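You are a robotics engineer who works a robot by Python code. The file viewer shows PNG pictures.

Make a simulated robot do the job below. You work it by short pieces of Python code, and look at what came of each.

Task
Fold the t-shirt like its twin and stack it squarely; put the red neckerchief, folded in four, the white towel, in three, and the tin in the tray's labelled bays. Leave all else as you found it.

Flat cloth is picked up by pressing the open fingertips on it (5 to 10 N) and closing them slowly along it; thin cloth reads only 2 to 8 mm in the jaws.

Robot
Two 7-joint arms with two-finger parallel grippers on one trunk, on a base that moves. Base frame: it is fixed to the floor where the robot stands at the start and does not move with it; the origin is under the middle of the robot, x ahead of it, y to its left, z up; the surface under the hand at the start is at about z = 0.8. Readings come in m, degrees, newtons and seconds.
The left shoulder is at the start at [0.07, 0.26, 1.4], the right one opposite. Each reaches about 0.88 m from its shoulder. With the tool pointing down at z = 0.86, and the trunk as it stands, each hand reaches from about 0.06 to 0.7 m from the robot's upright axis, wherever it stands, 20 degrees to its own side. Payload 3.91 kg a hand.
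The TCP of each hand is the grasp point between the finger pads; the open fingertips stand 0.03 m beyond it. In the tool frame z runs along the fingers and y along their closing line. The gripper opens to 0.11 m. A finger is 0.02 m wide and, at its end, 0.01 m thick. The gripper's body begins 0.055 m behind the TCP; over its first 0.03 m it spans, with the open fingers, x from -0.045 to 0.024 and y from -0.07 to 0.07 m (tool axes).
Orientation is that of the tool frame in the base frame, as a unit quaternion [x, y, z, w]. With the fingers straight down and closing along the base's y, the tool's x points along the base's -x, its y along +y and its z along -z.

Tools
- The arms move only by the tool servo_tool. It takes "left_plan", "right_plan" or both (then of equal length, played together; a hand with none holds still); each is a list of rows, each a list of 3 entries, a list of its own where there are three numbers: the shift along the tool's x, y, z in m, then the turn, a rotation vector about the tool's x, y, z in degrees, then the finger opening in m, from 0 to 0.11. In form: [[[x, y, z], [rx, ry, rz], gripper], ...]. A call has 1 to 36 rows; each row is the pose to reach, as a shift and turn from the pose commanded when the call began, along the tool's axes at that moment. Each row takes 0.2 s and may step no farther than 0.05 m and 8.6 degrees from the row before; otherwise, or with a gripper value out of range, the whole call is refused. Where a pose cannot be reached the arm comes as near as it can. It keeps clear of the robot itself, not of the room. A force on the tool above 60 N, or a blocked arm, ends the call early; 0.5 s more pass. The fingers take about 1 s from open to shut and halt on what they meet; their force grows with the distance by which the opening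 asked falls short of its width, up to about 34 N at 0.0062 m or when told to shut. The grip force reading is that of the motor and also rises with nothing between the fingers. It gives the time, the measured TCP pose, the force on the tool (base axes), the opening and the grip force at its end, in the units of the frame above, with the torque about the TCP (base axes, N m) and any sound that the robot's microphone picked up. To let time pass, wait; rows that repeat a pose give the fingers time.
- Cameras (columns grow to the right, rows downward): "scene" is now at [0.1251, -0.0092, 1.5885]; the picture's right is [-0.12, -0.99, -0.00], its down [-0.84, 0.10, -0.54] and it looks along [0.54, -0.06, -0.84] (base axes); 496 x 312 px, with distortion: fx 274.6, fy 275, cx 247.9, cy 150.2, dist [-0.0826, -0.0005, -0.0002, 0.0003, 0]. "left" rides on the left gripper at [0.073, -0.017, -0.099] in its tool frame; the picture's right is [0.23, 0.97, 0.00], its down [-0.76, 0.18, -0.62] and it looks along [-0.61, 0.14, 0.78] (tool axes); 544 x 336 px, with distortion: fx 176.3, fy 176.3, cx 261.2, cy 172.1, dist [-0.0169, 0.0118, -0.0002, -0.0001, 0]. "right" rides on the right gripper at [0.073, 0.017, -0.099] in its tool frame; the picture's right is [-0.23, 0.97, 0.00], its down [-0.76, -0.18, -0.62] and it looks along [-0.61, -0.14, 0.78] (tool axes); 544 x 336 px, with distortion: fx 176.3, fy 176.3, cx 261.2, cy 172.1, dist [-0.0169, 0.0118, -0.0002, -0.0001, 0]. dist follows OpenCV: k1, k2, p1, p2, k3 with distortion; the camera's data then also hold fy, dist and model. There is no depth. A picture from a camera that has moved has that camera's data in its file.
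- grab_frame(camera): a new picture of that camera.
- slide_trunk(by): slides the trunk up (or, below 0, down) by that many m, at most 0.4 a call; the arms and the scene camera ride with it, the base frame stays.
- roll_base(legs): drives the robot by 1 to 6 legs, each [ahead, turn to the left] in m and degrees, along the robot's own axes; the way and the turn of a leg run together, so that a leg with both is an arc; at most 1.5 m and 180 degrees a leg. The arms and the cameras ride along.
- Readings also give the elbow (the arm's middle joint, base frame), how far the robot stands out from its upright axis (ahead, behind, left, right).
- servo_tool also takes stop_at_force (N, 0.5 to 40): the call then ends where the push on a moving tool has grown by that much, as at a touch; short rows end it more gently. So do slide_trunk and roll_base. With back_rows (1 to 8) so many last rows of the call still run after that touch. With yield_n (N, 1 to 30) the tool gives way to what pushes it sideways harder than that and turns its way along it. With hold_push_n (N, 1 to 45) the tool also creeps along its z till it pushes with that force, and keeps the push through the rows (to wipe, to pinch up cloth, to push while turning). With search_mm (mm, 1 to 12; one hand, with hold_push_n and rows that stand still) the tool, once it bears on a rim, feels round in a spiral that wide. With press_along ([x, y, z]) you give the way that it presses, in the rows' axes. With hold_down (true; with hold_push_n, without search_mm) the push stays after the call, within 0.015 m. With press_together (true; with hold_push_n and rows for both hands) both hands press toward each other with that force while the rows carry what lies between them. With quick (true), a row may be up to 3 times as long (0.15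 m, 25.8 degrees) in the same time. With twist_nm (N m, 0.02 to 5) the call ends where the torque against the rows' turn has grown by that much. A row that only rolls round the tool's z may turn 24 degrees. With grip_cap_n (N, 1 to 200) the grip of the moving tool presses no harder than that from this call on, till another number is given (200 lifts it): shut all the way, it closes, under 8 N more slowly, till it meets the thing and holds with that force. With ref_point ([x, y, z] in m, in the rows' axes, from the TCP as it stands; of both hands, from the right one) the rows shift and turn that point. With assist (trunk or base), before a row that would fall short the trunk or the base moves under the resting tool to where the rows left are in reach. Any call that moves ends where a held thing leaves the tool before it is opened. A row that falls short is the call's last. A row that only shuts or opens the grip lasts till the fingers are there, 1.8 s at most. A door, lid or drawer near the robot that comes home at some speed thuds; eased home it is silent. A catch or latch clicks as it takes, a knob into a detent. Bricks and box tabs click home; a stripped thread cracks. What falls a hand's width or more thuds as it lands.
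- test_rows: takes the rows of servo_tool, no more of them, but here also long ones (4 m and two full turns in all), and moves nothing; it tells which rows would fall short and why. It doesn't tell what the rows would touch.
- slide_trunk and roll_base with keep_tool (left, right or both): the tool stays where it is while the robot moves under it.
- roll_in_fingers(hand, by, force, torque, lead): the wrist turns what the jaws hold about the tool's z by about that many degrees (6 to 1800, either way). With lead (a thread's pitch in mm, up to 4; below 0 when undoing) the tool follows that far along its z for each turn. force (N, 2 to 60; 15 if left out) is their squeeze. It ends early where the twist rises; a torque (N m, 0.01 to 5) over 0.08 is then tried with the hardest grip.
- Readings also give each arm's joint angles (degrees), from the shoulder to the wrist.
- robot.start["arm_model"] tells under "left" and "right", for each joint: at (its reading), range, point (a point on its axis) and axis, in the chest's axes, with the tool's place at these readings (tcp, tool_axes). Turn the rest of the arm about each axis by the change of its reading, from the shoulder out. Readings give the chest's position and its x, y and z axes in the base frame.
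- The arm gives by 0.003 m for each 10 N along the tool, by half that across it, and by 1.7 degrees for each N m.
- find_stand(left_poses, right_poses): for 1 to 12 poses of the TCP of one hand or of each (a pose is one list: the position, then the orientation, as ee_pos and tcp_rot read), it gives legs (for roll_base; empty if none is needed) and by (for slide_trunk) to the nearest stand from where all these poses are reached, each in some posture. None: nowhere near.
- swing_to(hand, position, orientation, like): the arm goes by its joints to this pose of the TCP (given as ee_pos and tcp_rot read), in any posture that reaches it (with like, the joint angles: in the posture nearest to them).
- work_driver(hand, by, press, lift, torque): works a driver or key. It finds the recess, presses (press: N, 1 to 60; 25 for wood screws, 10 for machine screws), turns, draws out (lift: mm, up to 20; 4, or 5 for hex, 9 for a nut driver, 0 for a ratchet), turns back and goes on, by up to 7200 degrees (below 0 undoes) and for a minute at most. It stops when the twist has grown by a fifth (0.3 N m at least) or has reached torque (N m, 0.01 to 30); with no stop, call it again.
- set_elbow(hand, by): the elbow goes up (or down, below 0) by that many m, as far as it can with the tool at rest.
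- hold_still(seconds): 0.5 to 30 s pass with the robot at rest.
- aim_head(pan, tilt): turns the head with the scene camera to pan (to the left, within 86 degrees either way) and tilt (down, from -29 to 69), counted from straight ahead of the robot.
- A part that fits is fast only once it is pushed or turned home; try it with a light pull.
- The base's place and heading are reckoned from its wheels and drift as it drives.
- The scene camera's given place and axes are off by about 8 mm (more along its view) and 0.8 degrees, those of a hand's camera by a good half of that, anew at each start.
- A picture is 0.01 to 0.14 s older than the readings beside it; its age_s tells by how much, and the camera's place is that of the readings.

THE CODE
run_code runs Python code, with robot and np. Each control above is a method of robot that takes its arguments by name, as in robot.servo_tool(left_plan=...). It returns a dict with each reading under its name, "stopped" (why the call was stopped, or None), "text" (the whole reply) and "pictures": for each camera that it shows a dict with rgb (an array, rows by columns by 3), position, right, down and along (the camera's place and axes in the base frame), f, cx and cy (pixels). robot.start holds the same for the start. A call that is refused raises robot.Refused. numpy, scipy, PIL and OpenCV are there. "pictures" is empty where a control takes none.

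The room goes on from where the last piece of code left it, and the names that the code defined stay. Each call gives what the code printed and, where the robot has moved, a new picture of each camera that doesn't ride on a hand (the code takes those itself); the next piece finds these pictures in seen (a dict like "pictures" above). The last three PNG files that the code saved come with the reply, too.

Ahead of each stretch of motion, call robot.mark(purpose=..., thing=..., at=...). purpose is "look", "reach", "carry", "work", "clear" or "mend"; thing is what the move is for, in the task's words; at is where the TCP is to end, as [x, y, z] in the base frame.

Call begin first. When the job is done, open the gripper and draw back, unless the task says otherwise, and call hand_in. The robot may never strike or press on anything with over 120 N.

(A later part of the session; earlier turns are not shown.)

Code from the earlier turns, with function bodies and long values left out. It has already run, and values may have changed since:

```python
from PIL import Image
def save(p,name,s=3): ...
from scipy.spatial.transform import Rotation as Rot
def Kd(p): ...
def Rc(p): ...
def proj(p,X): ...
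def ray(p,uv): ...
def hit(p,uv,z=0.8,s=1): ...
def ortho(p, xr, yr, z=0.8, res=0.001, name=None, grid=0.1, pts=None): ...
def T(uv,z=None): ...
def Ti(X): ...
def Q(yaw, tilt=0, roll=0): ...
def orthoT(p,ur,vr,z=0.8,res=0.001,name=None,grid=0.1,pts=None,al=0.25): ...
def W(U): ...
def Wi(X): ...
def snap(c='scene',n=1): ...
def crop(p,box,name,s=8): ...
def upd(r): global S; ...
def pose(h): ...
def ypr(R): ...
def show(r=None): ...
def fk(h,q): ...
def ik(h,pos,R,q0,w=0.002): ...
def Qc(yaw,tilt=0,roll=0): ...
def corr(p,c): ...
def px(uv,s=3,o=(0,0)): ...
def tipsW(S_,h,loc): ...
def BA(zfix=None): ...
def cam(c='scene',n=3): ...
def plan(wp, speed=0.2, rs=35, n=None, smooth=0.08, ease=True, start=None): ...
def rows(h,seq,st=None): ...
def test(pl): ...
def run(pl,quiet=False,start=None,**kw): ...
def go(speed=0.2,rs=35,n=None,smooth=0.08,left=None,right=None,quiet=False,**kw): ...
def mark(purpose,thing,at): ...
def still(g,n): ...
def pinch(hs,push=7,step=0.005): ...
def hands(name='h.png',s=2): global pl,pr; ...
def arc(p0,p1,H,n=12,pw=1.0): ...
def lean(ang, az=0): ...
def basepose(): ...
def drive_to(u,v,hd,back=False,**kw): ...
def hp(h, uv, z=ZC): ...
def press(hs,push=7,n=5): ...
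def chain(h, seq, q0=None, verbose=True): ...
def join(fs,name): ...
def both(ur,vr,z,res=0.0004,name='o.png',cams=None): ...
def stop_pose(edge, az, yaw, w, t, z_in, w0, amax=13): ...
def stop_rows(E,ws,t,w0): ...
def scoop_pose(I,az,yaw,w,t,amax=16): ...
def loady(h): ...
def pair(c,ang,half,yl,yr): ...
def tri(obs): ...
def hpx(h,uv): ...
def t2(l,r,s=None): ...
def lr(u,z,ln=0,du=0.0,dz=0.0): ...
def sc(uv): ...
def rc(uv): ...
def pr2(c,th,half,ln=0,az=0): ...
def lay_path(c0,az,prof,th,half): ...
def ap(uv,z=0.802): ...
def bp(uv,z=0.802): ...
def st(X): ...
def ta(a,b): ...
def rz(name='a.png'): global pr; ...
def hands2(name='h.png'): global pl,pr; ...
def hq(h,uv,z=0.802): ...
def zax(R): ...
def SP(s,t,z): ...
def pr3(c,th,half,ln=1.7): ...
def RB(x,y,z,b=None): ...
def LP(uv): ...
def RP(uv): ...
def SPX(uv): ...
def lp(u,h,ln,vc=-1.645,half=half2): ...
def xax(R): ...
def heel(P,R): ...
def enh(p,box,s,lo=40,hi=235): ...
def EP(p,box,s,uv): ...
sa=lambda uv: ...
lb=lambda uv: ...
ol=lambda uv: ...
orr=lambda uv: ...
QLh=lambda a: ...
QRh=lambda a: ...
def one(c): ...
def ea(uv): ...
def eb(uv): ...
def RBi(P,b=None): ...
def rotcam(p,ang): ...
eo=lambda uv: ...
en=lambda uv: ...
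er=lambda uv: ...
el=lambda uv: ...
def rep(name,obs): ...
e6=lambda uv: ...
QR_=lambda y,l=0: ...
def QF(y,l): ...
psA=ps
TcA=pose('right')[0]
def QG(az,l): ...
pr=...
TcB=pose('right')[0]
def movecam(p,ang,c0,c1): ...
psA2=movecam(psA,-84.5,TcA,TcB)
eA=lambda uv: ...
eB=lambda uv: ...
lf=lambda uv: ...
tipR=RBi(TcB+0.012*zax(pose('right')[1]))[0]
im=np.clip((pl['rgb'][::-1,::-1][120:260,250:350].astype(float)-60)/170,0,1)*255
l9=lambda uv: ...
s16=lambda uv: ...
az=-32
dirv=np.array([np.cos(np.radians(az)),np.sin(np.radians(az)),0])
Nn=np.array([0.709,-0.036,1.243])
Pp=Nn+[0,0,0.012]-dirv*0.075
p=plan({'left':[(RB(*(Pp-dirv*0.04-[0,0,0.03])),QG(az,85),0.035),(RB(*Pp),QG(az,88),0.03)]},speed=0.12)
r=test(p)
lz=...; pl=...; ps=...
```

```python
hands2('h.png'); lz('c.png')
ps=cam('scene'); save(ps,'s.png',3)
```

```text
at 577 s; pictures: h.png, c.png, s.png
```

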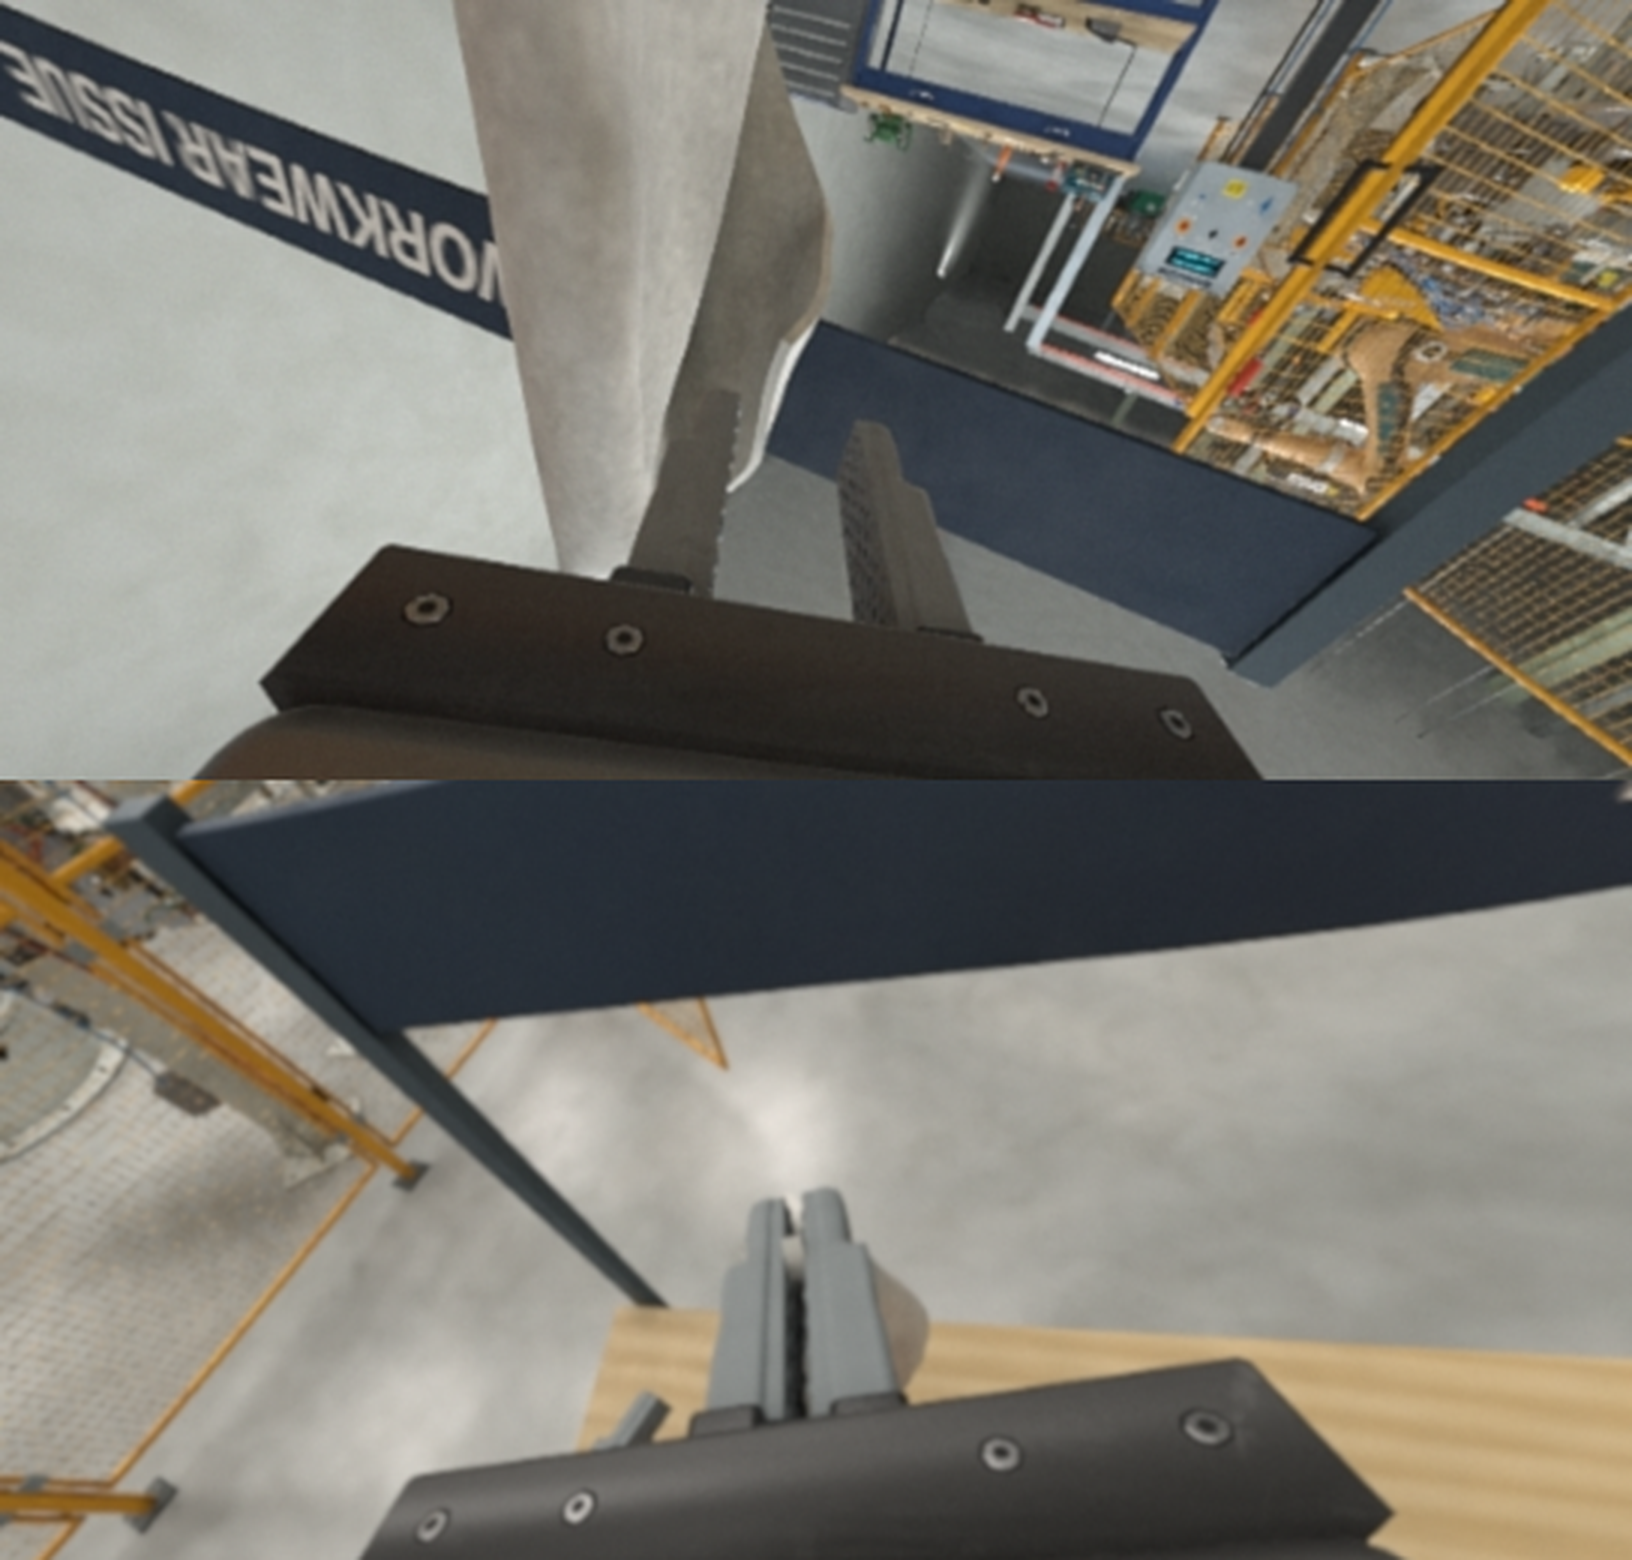

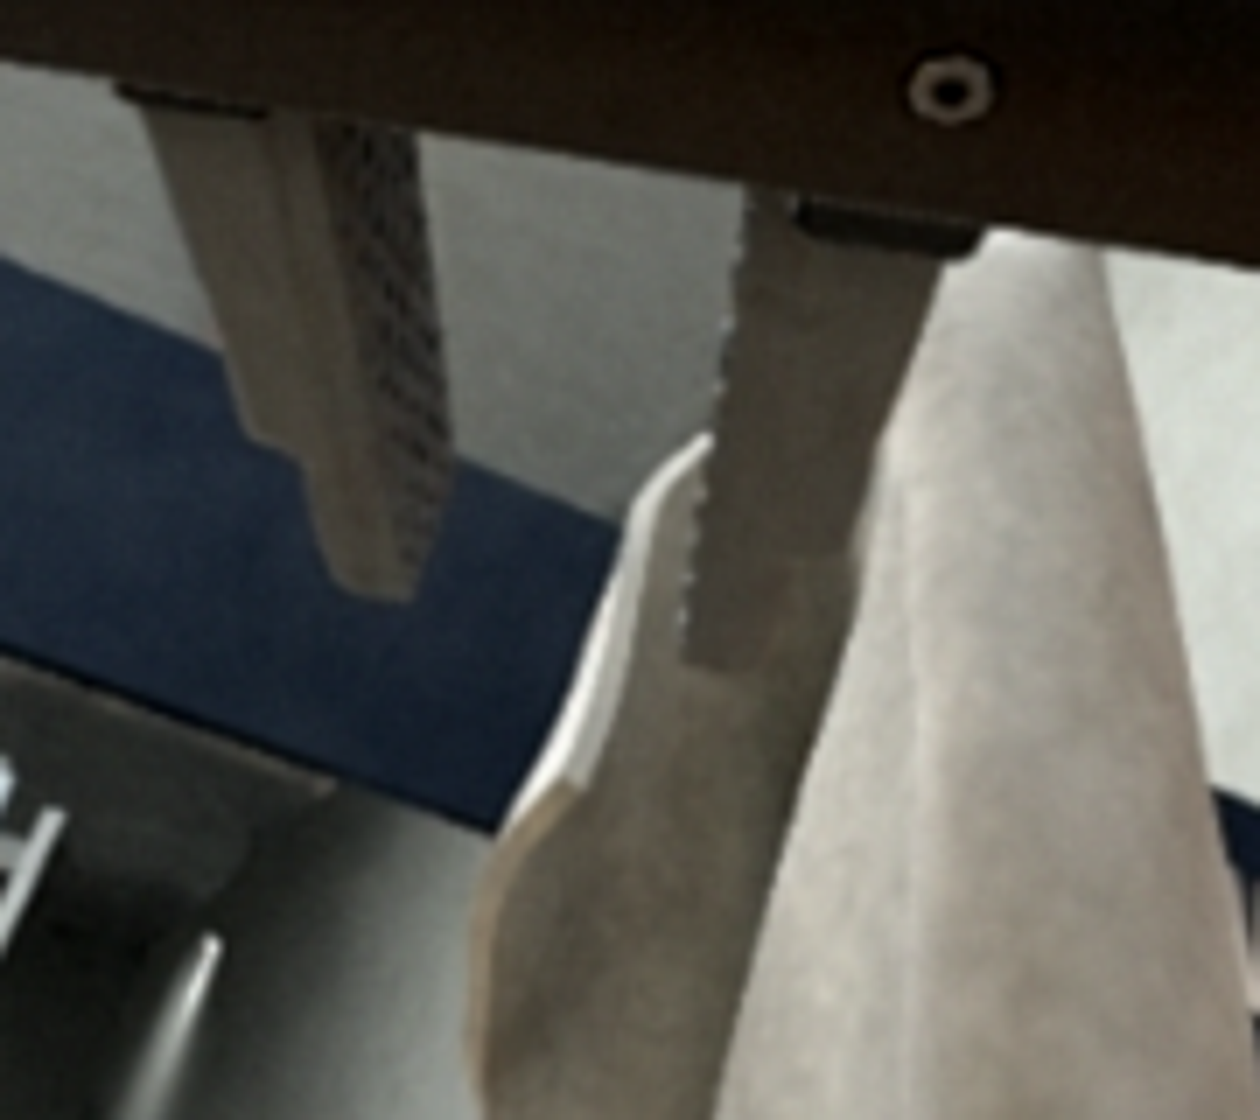

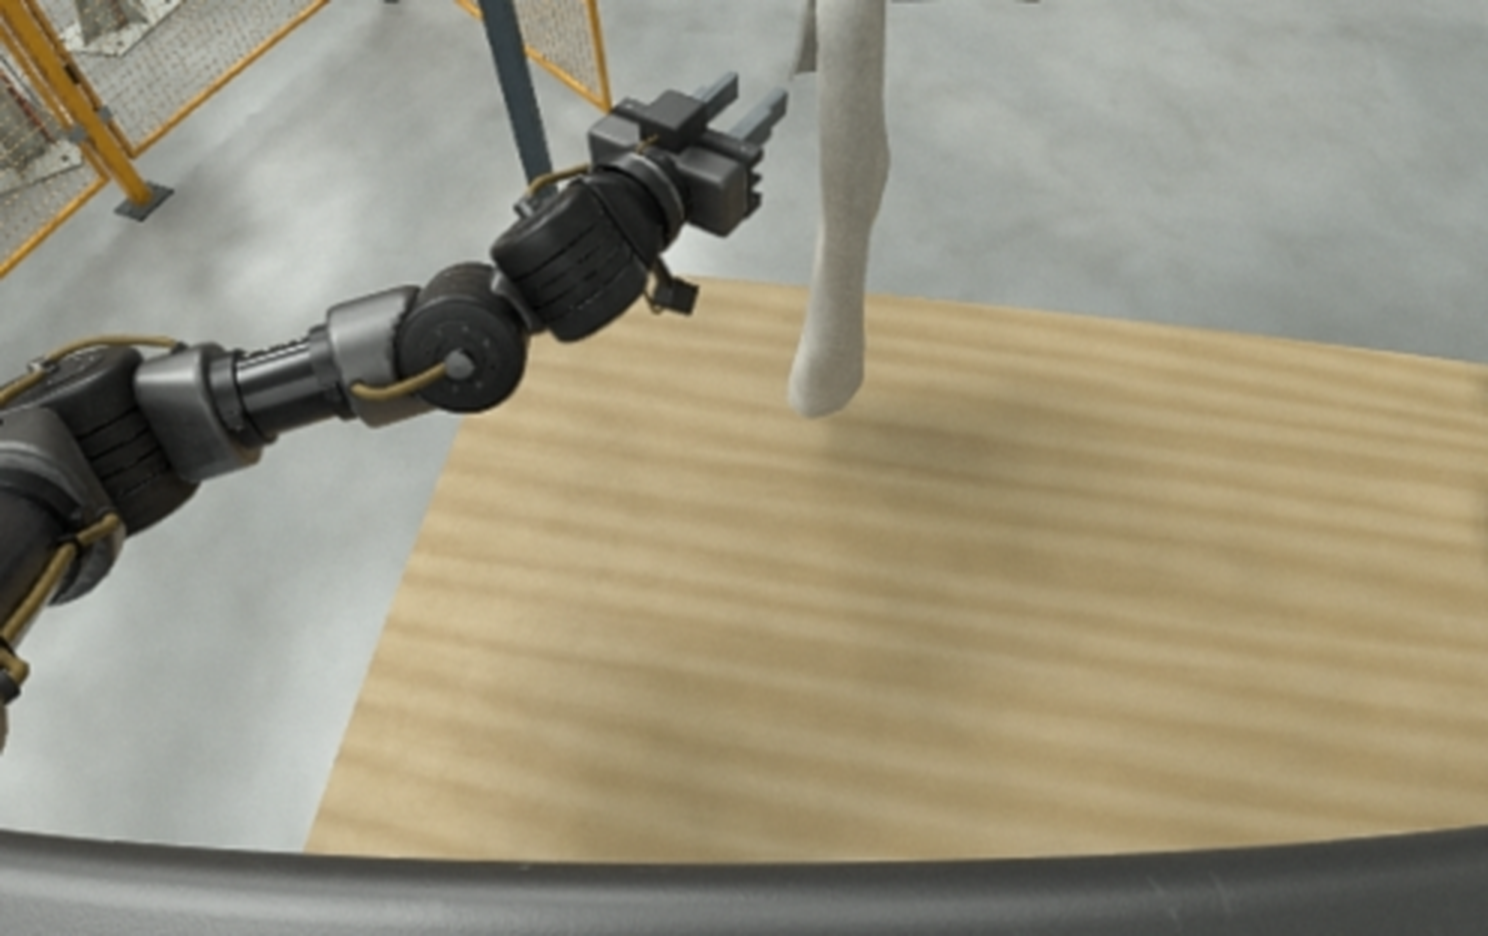

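```python
rightv=np.array([dirv[1],-dirv[0],0])
P1=Pp+dirv*0.045+rightv*0.003+np.array([0,0,-0.005])
P2=Pp+dirv*0.072+rightv*0.003+np.array([0,0,-0.005])
mark('reach','white towel',RB(*P2))
p=plan({'left':[(RB(*P1),QG(az,88),0.03)]},speed=0.08)
r=test(p)
if 'every row' in r['text']:
    run(p)
    hands2('h.png'); lz('c.png')
    ps=cam('scene'); enh(ps,(200,0,330,90),8,30,230).save('s.png')
```

```text
test 5 every row is in reach
t 578.2 stopped None base [ 0.3398 -0.2655  1.4242] 10.0
  left [ 1.015  -0.1693  1.2504] ypr [-22.2  87.8   0.3] F [ 1.1  0.1 -0.2] w 0.0309 ff 0.1 elb [0.661 0.153 1.241] q [59.0, 19.5, -78.9, 94.6, 18.3, -36.4, 55.1]
  right [ 1.0148 -0.238   1.3814] ypr [-164.2  -65.2    0.4] F [ 0.3  0.2 -1.3] w 0.0032 ff 34.3 elb [ 0.798 -0.528  1.58 ] q [116.3, 16.1, -107.6, 104.6, -64.3, -42.8, -10.0]
   ["left joints allow a turn about the tool's z of: [270.0, -160.0]"]
at 578 s; pictures: scene, h.png, c.png, s.png
```

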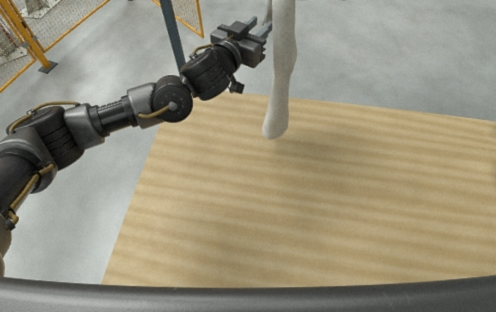

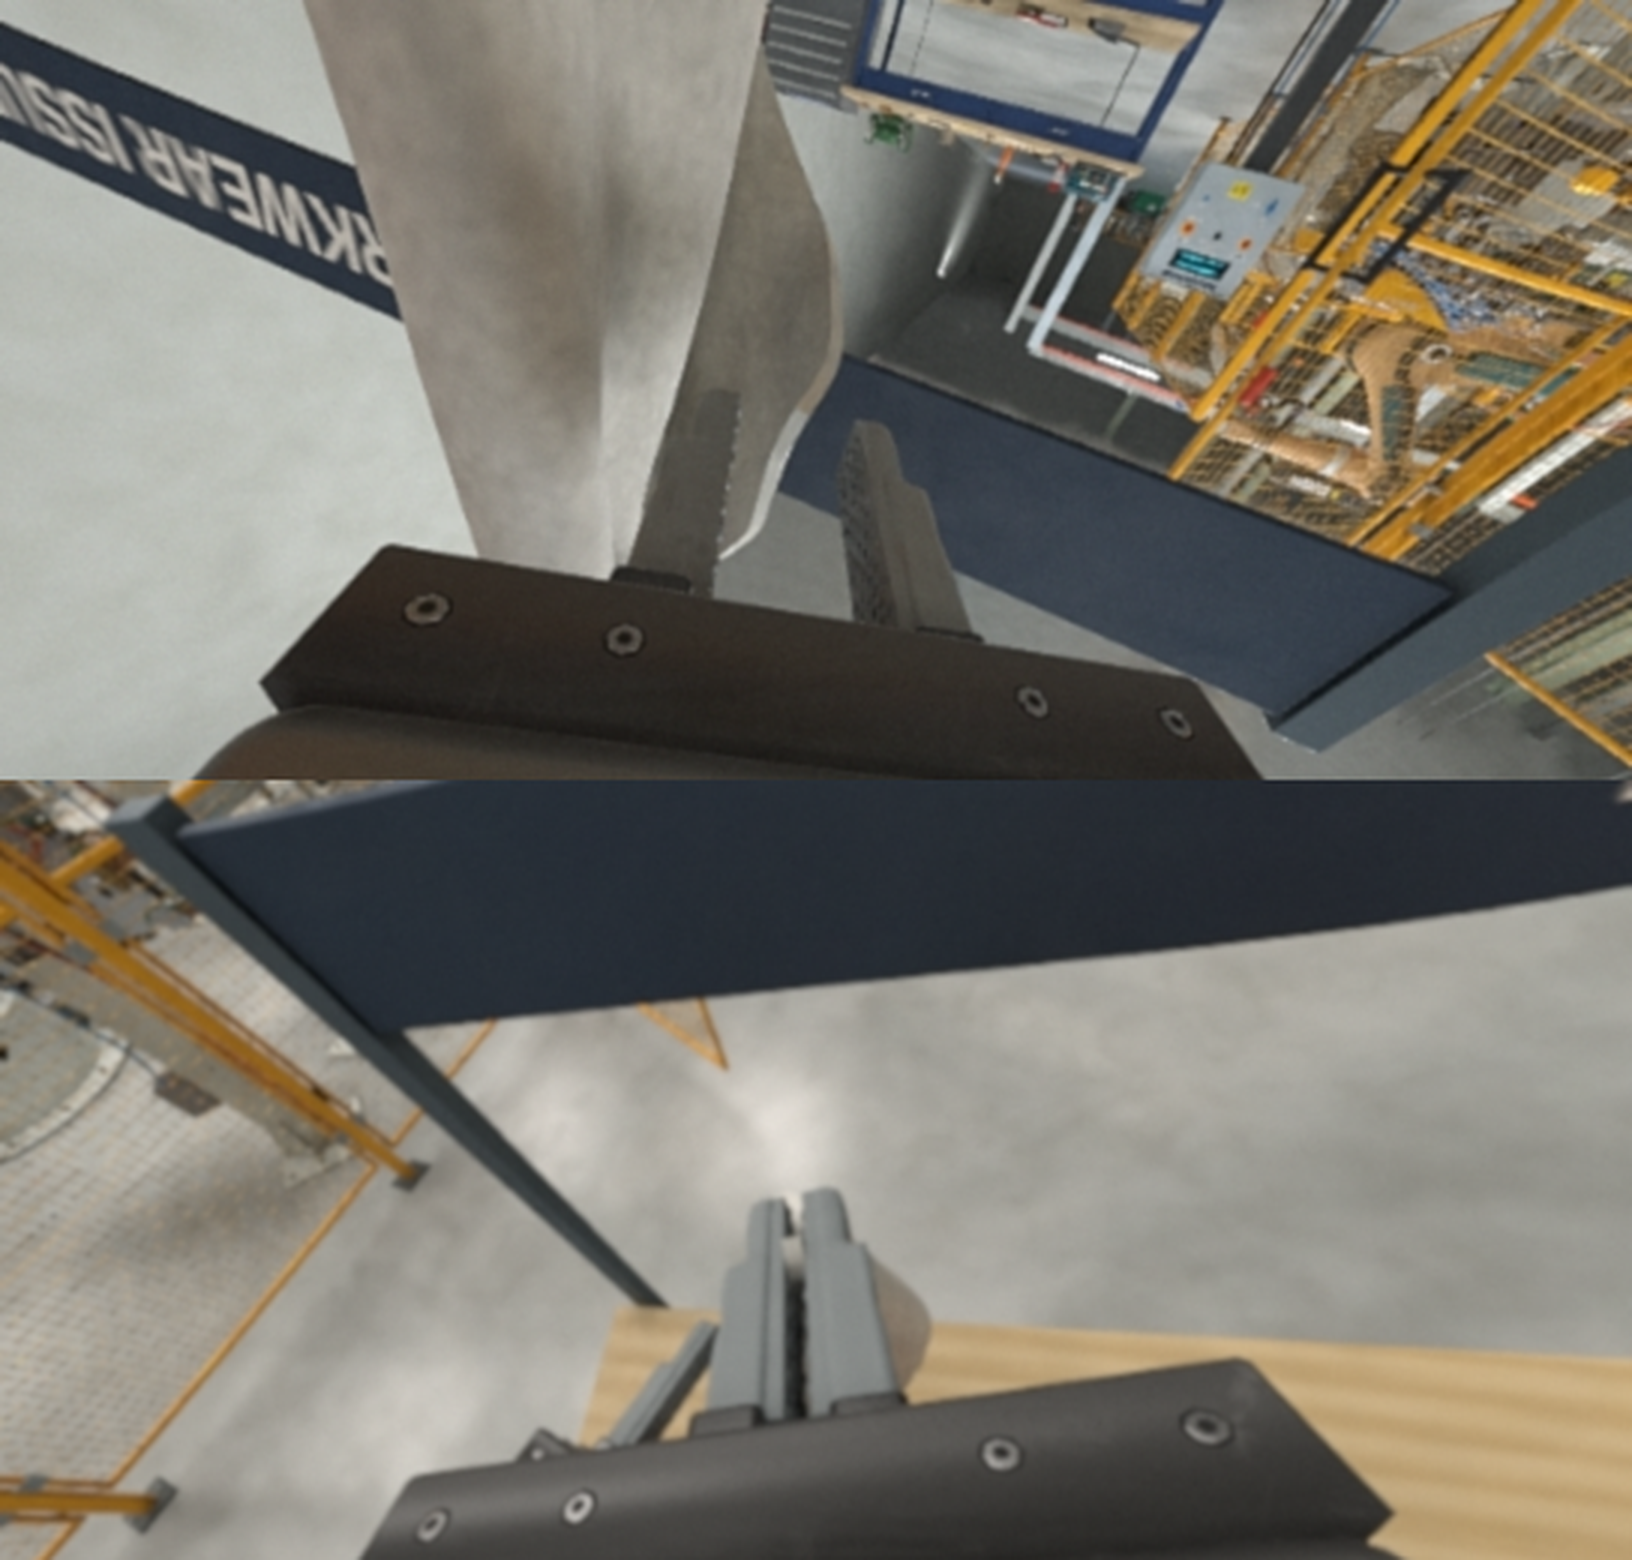

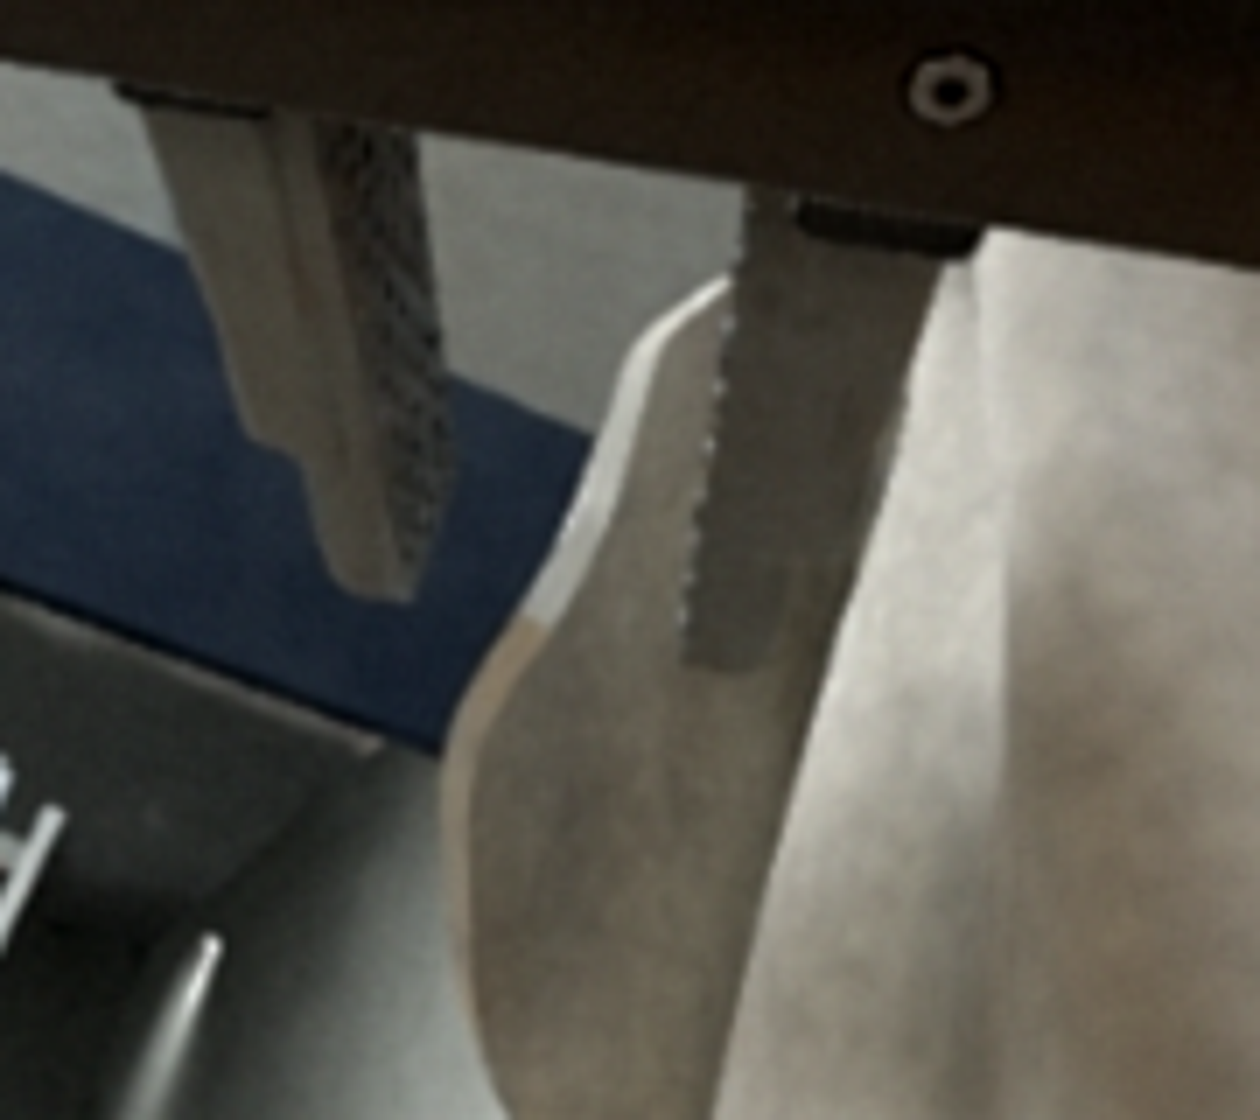

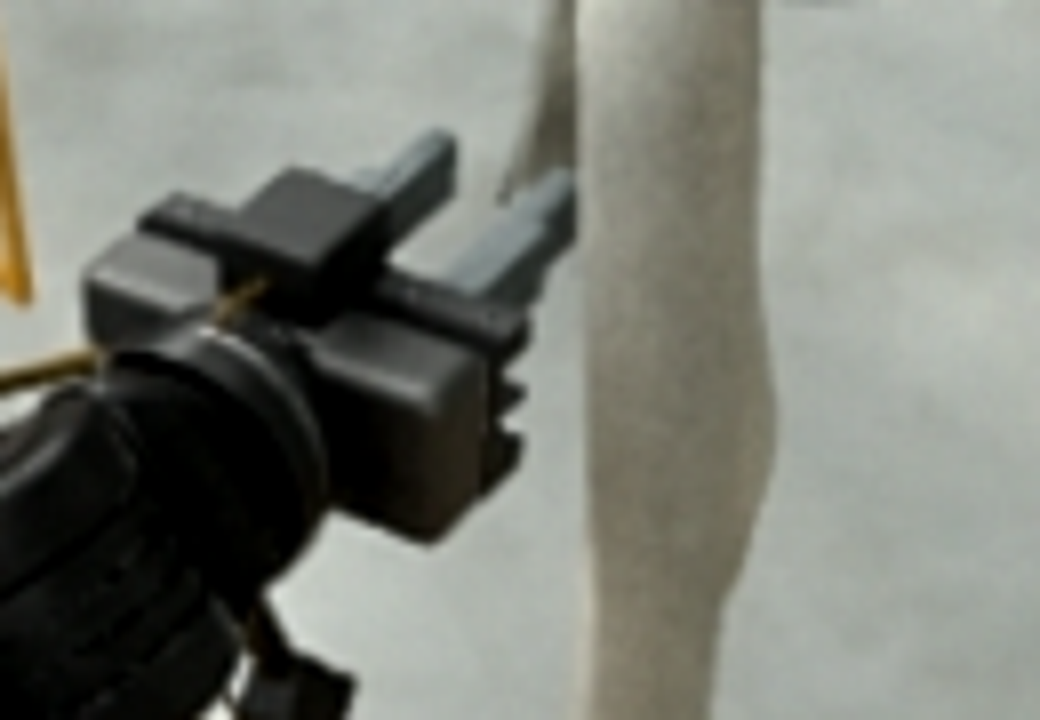

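```python
def LZ(px):
    x=200+(px[0]+0.5)/7-0.5; y=110+(px[1]+0.5)/7-0.5
    H,Wd=pl['rgb'].shape[:2]; return (pl,np.array([[Wd-1-x,H-1-y]]))
X,e=tri([LZ((535,622)),EP(ps,(200,0),8,(503,199))]); print(RBi(X),e)
pL,RL=pose('left'); print('N in tool',RL.inv().apply(W(X)-W(pL)))
```

```text
[[ 0.708 -0.037  1.24 ]] [0.0005, 0.0005]
N in tool [0.0089 0.0013 0.0302]
at 578 s; pictures: none, as the robot has not moved
```

```python
P2=P1+dirv*0.030+np.array([0,0,-0.002])
mark('reach','white towel',RB(*P2))
p=plan({'left':[(RB(*P2),QG(az,88),0.028)]},speed=0.07)
p['left']+=[(RB(*P2),QG(az,88),g) for g in (0.014,0.0,0.0,0.0)]
run(p)
hands2('h.png'); lz('c.png')
ps=cam('scene'); enh(ps,(200,0,330,90),8,30,230).save('s.png')
```

```text
t 581.4 stopped None base [ 0.3399 -0.2654  1.4241] 10.0
  left [ 1.0439 -0.1809  1.2479] ypr [-15.2  88.1  -6.8] F [1.  0.1 0. ] w 0.0029 ff 33.6 elb [0.673 0.13  1.243] q [59.9, 15.6, -77.8, 86.8, 16.5, -32.4, 56.5]
  right [ 1.0147 -0.2379  1.3812] ypr [-164.2  -65.2    0.4] F [ 0.4  0.1 -1.3] w 0.0032 ff 33.7 elb [ 0.798 -0.528  1.58 ] q [116.3, 16.1, -107.6, 104.6, -64.3, -42.8, -10.0]
   ["left joints allow a turn about the tool's z of: [280.0, -160.0]"]
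at 581 s; pictures: scene, h.png, c.png, s.png
```

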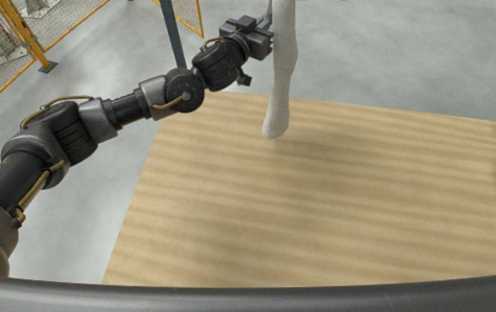

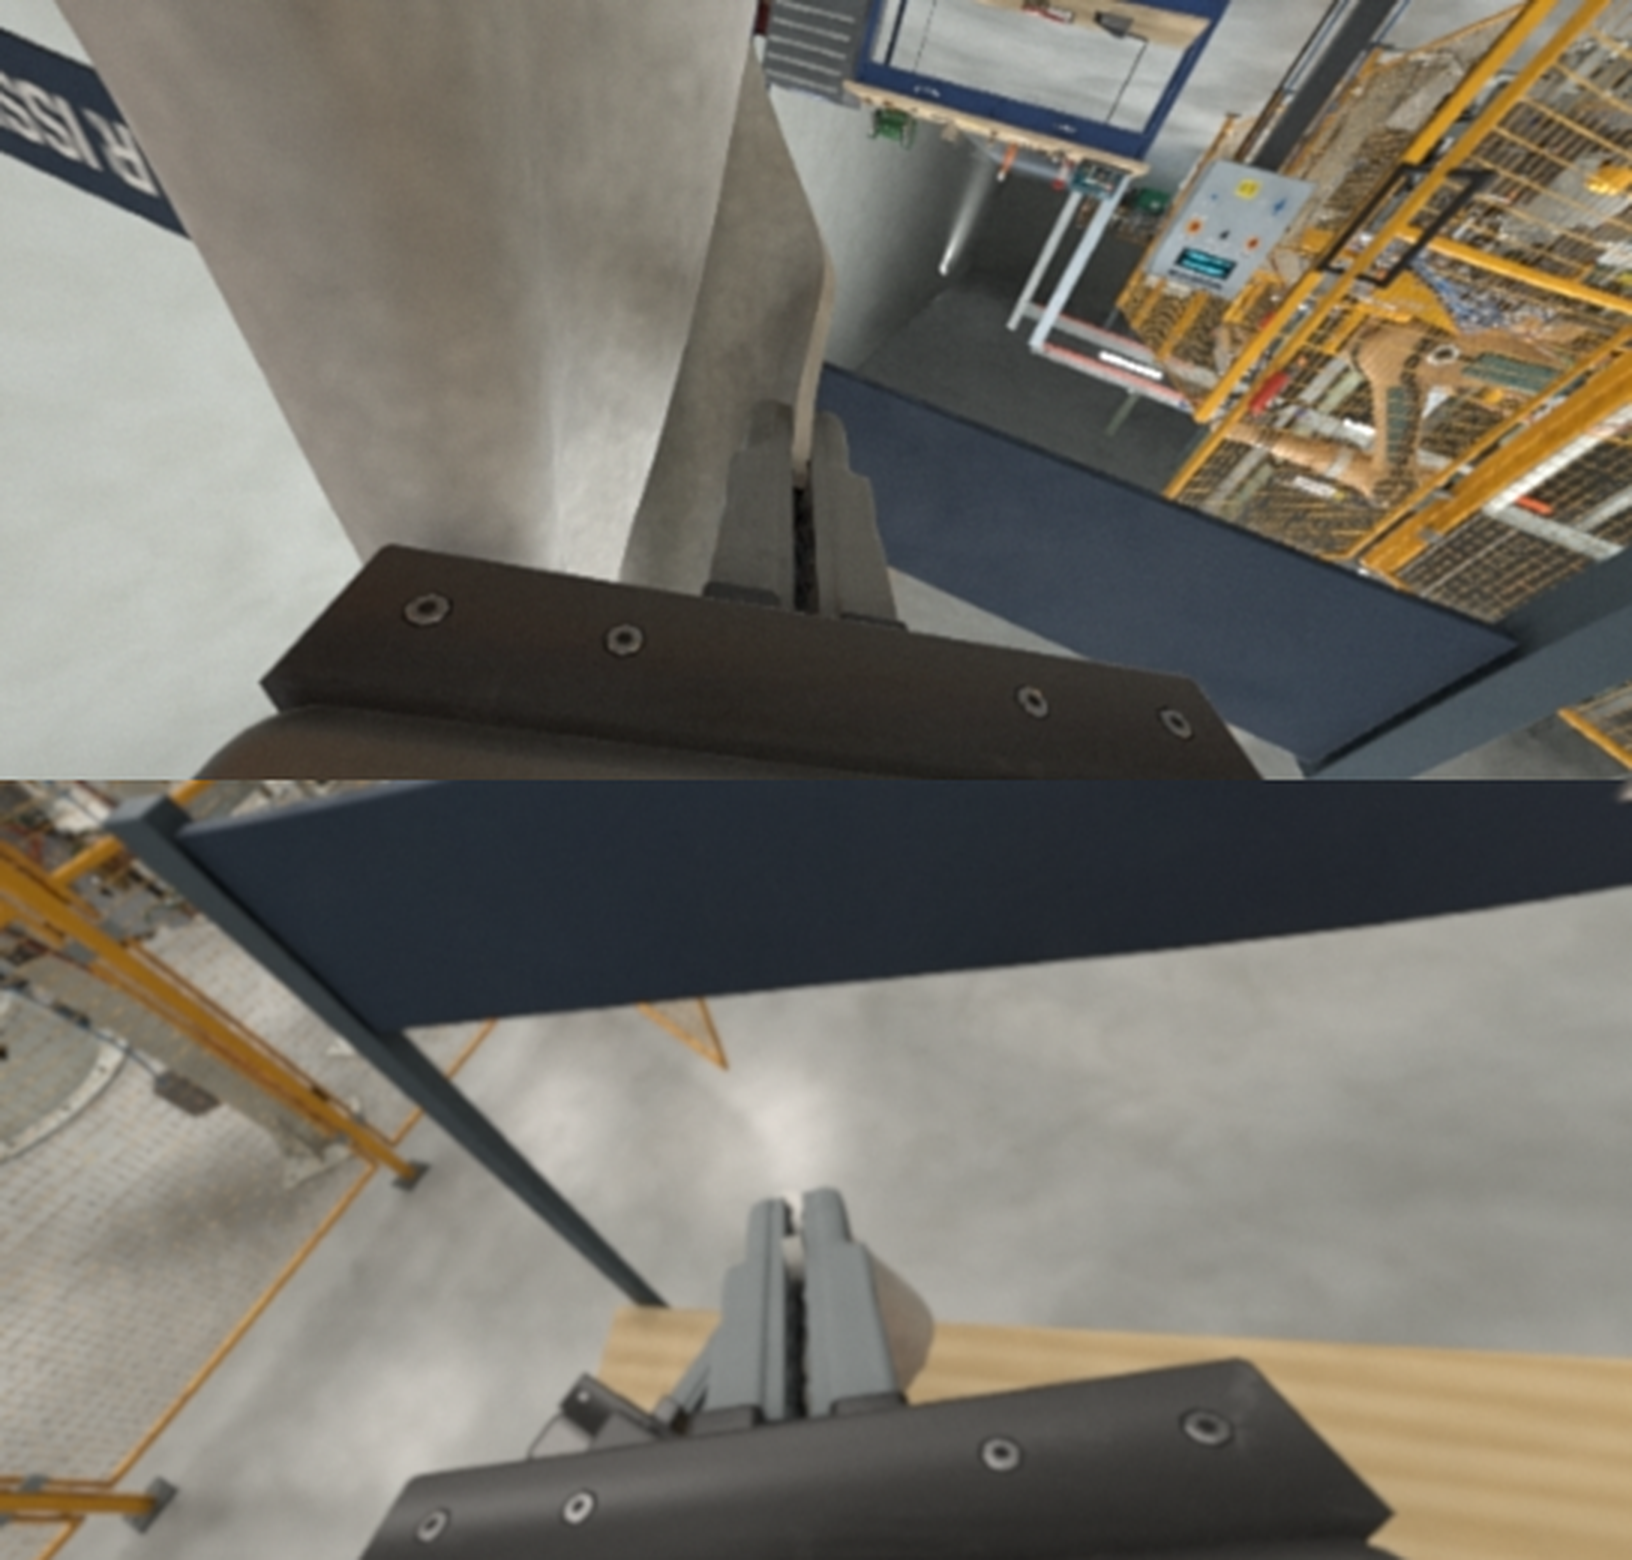

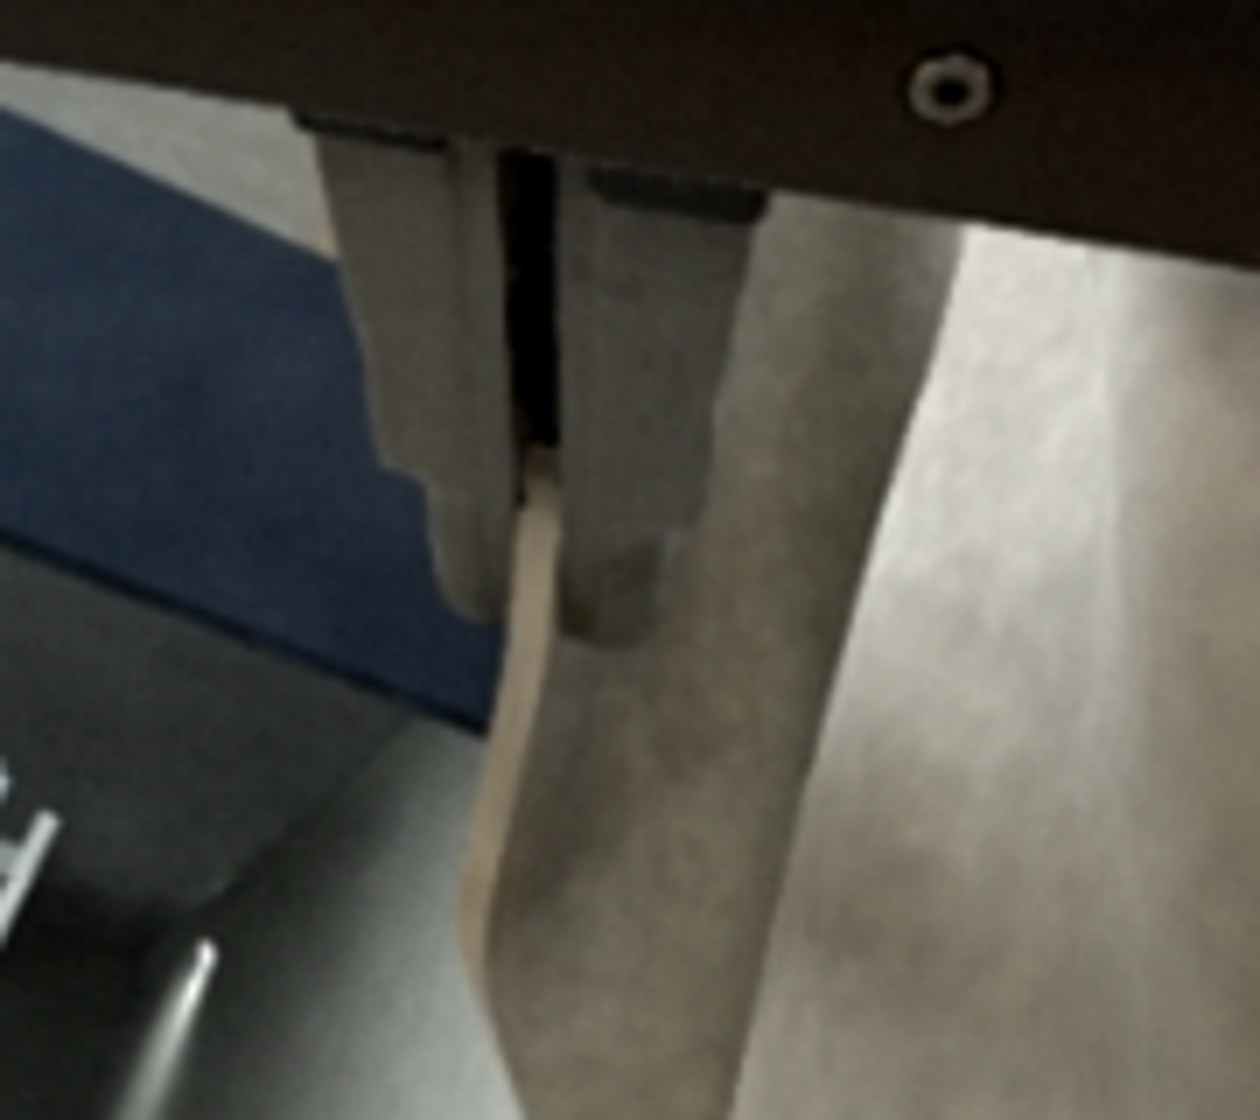

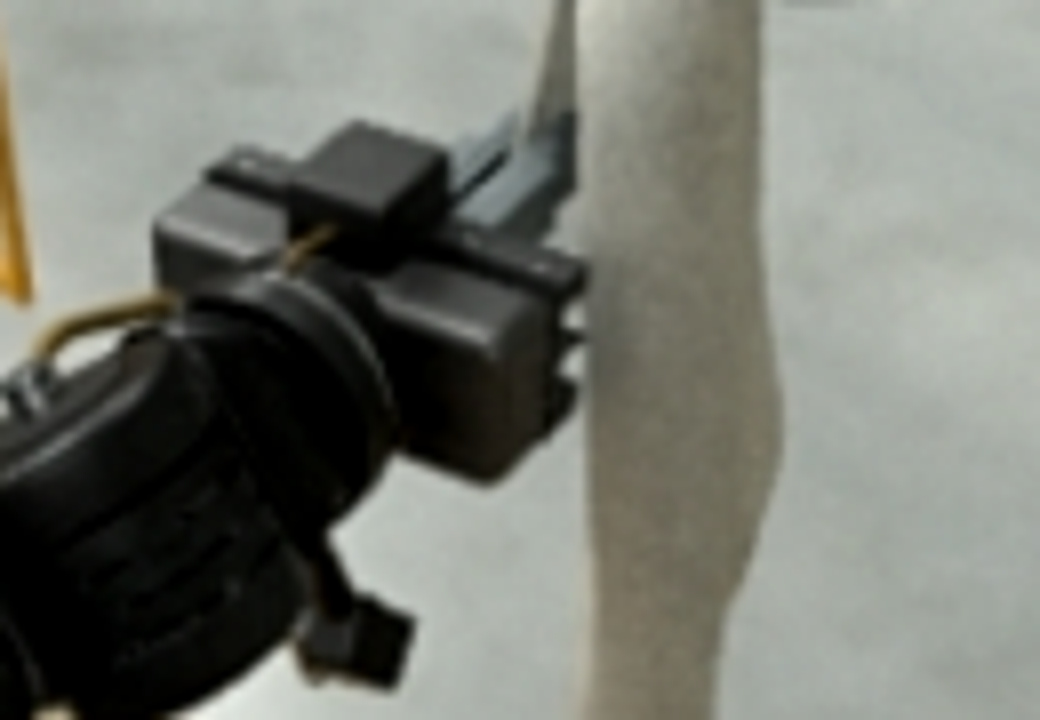

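```python
wp={'right':[(RB(0.58,-0.10,1.375),QF(228,72),0.0),(RB(0.48,-0.105,1.36),QF(270,80),0.0)],
    'left':[(RB(0.60,0.035,1.295),QG(-60,72),0.0),(RB(0.48,0.085,1.365),QG(-90,45),0.0)]}
p=plan(wp,speed=0.1,rs=22)
for (a,Ra,_),(b,Rb,_) in list(zip(p['left'],p['right']))[::3]:
    print(np.round(np.linalg.norm(a+zax(Ra)*0.03-b-zax(Rb)*0.03),3),end=' ')
r=test(p)
if 'every row' in r['text']:
    mark('work','white towel',RB(0.48,0,1.36))
    run(p)
    ps=cam('scene'); save(ps,'s.png',3); hands2('h.png')
```

```text
0.13 0.123 0.119 0.119 0.118 0.12 0.129 0.14 test 22 every row is in reach
t 586.3 stopped None base [ 0.3397 -0.2658  1.423 ] 10.0
  left [ 0.797  -0.0989  1.3635] ypr [-80.2  44.9   0.2] F [ 1.5 -4.  -0.4] w 0.0027 ff 34.0 elb [0.623 0.273 1.487] q [100.8, 40.5, -77.9, 115.1, -57.1, 22.2, 89.6]
  right [ 0.8294 -0.283   1.3597] ypr [-81.  -80.3  -0.7] F [-0.4  3.9 -0.2] w 0.0029 ff 32.5 elb [ 0.745 -0.751  1.444] q [96.6, 53.8, -103.7, 118.1, -1.7, 25.5, -95.2]
   ["left joints allow a turn about the tool's z of: [260.0, -80.0]", "right joints allow a turn about the tool's z of: [270.0, -80.0]"]
at 591 s; pictures: scene, s.png, h.png
```

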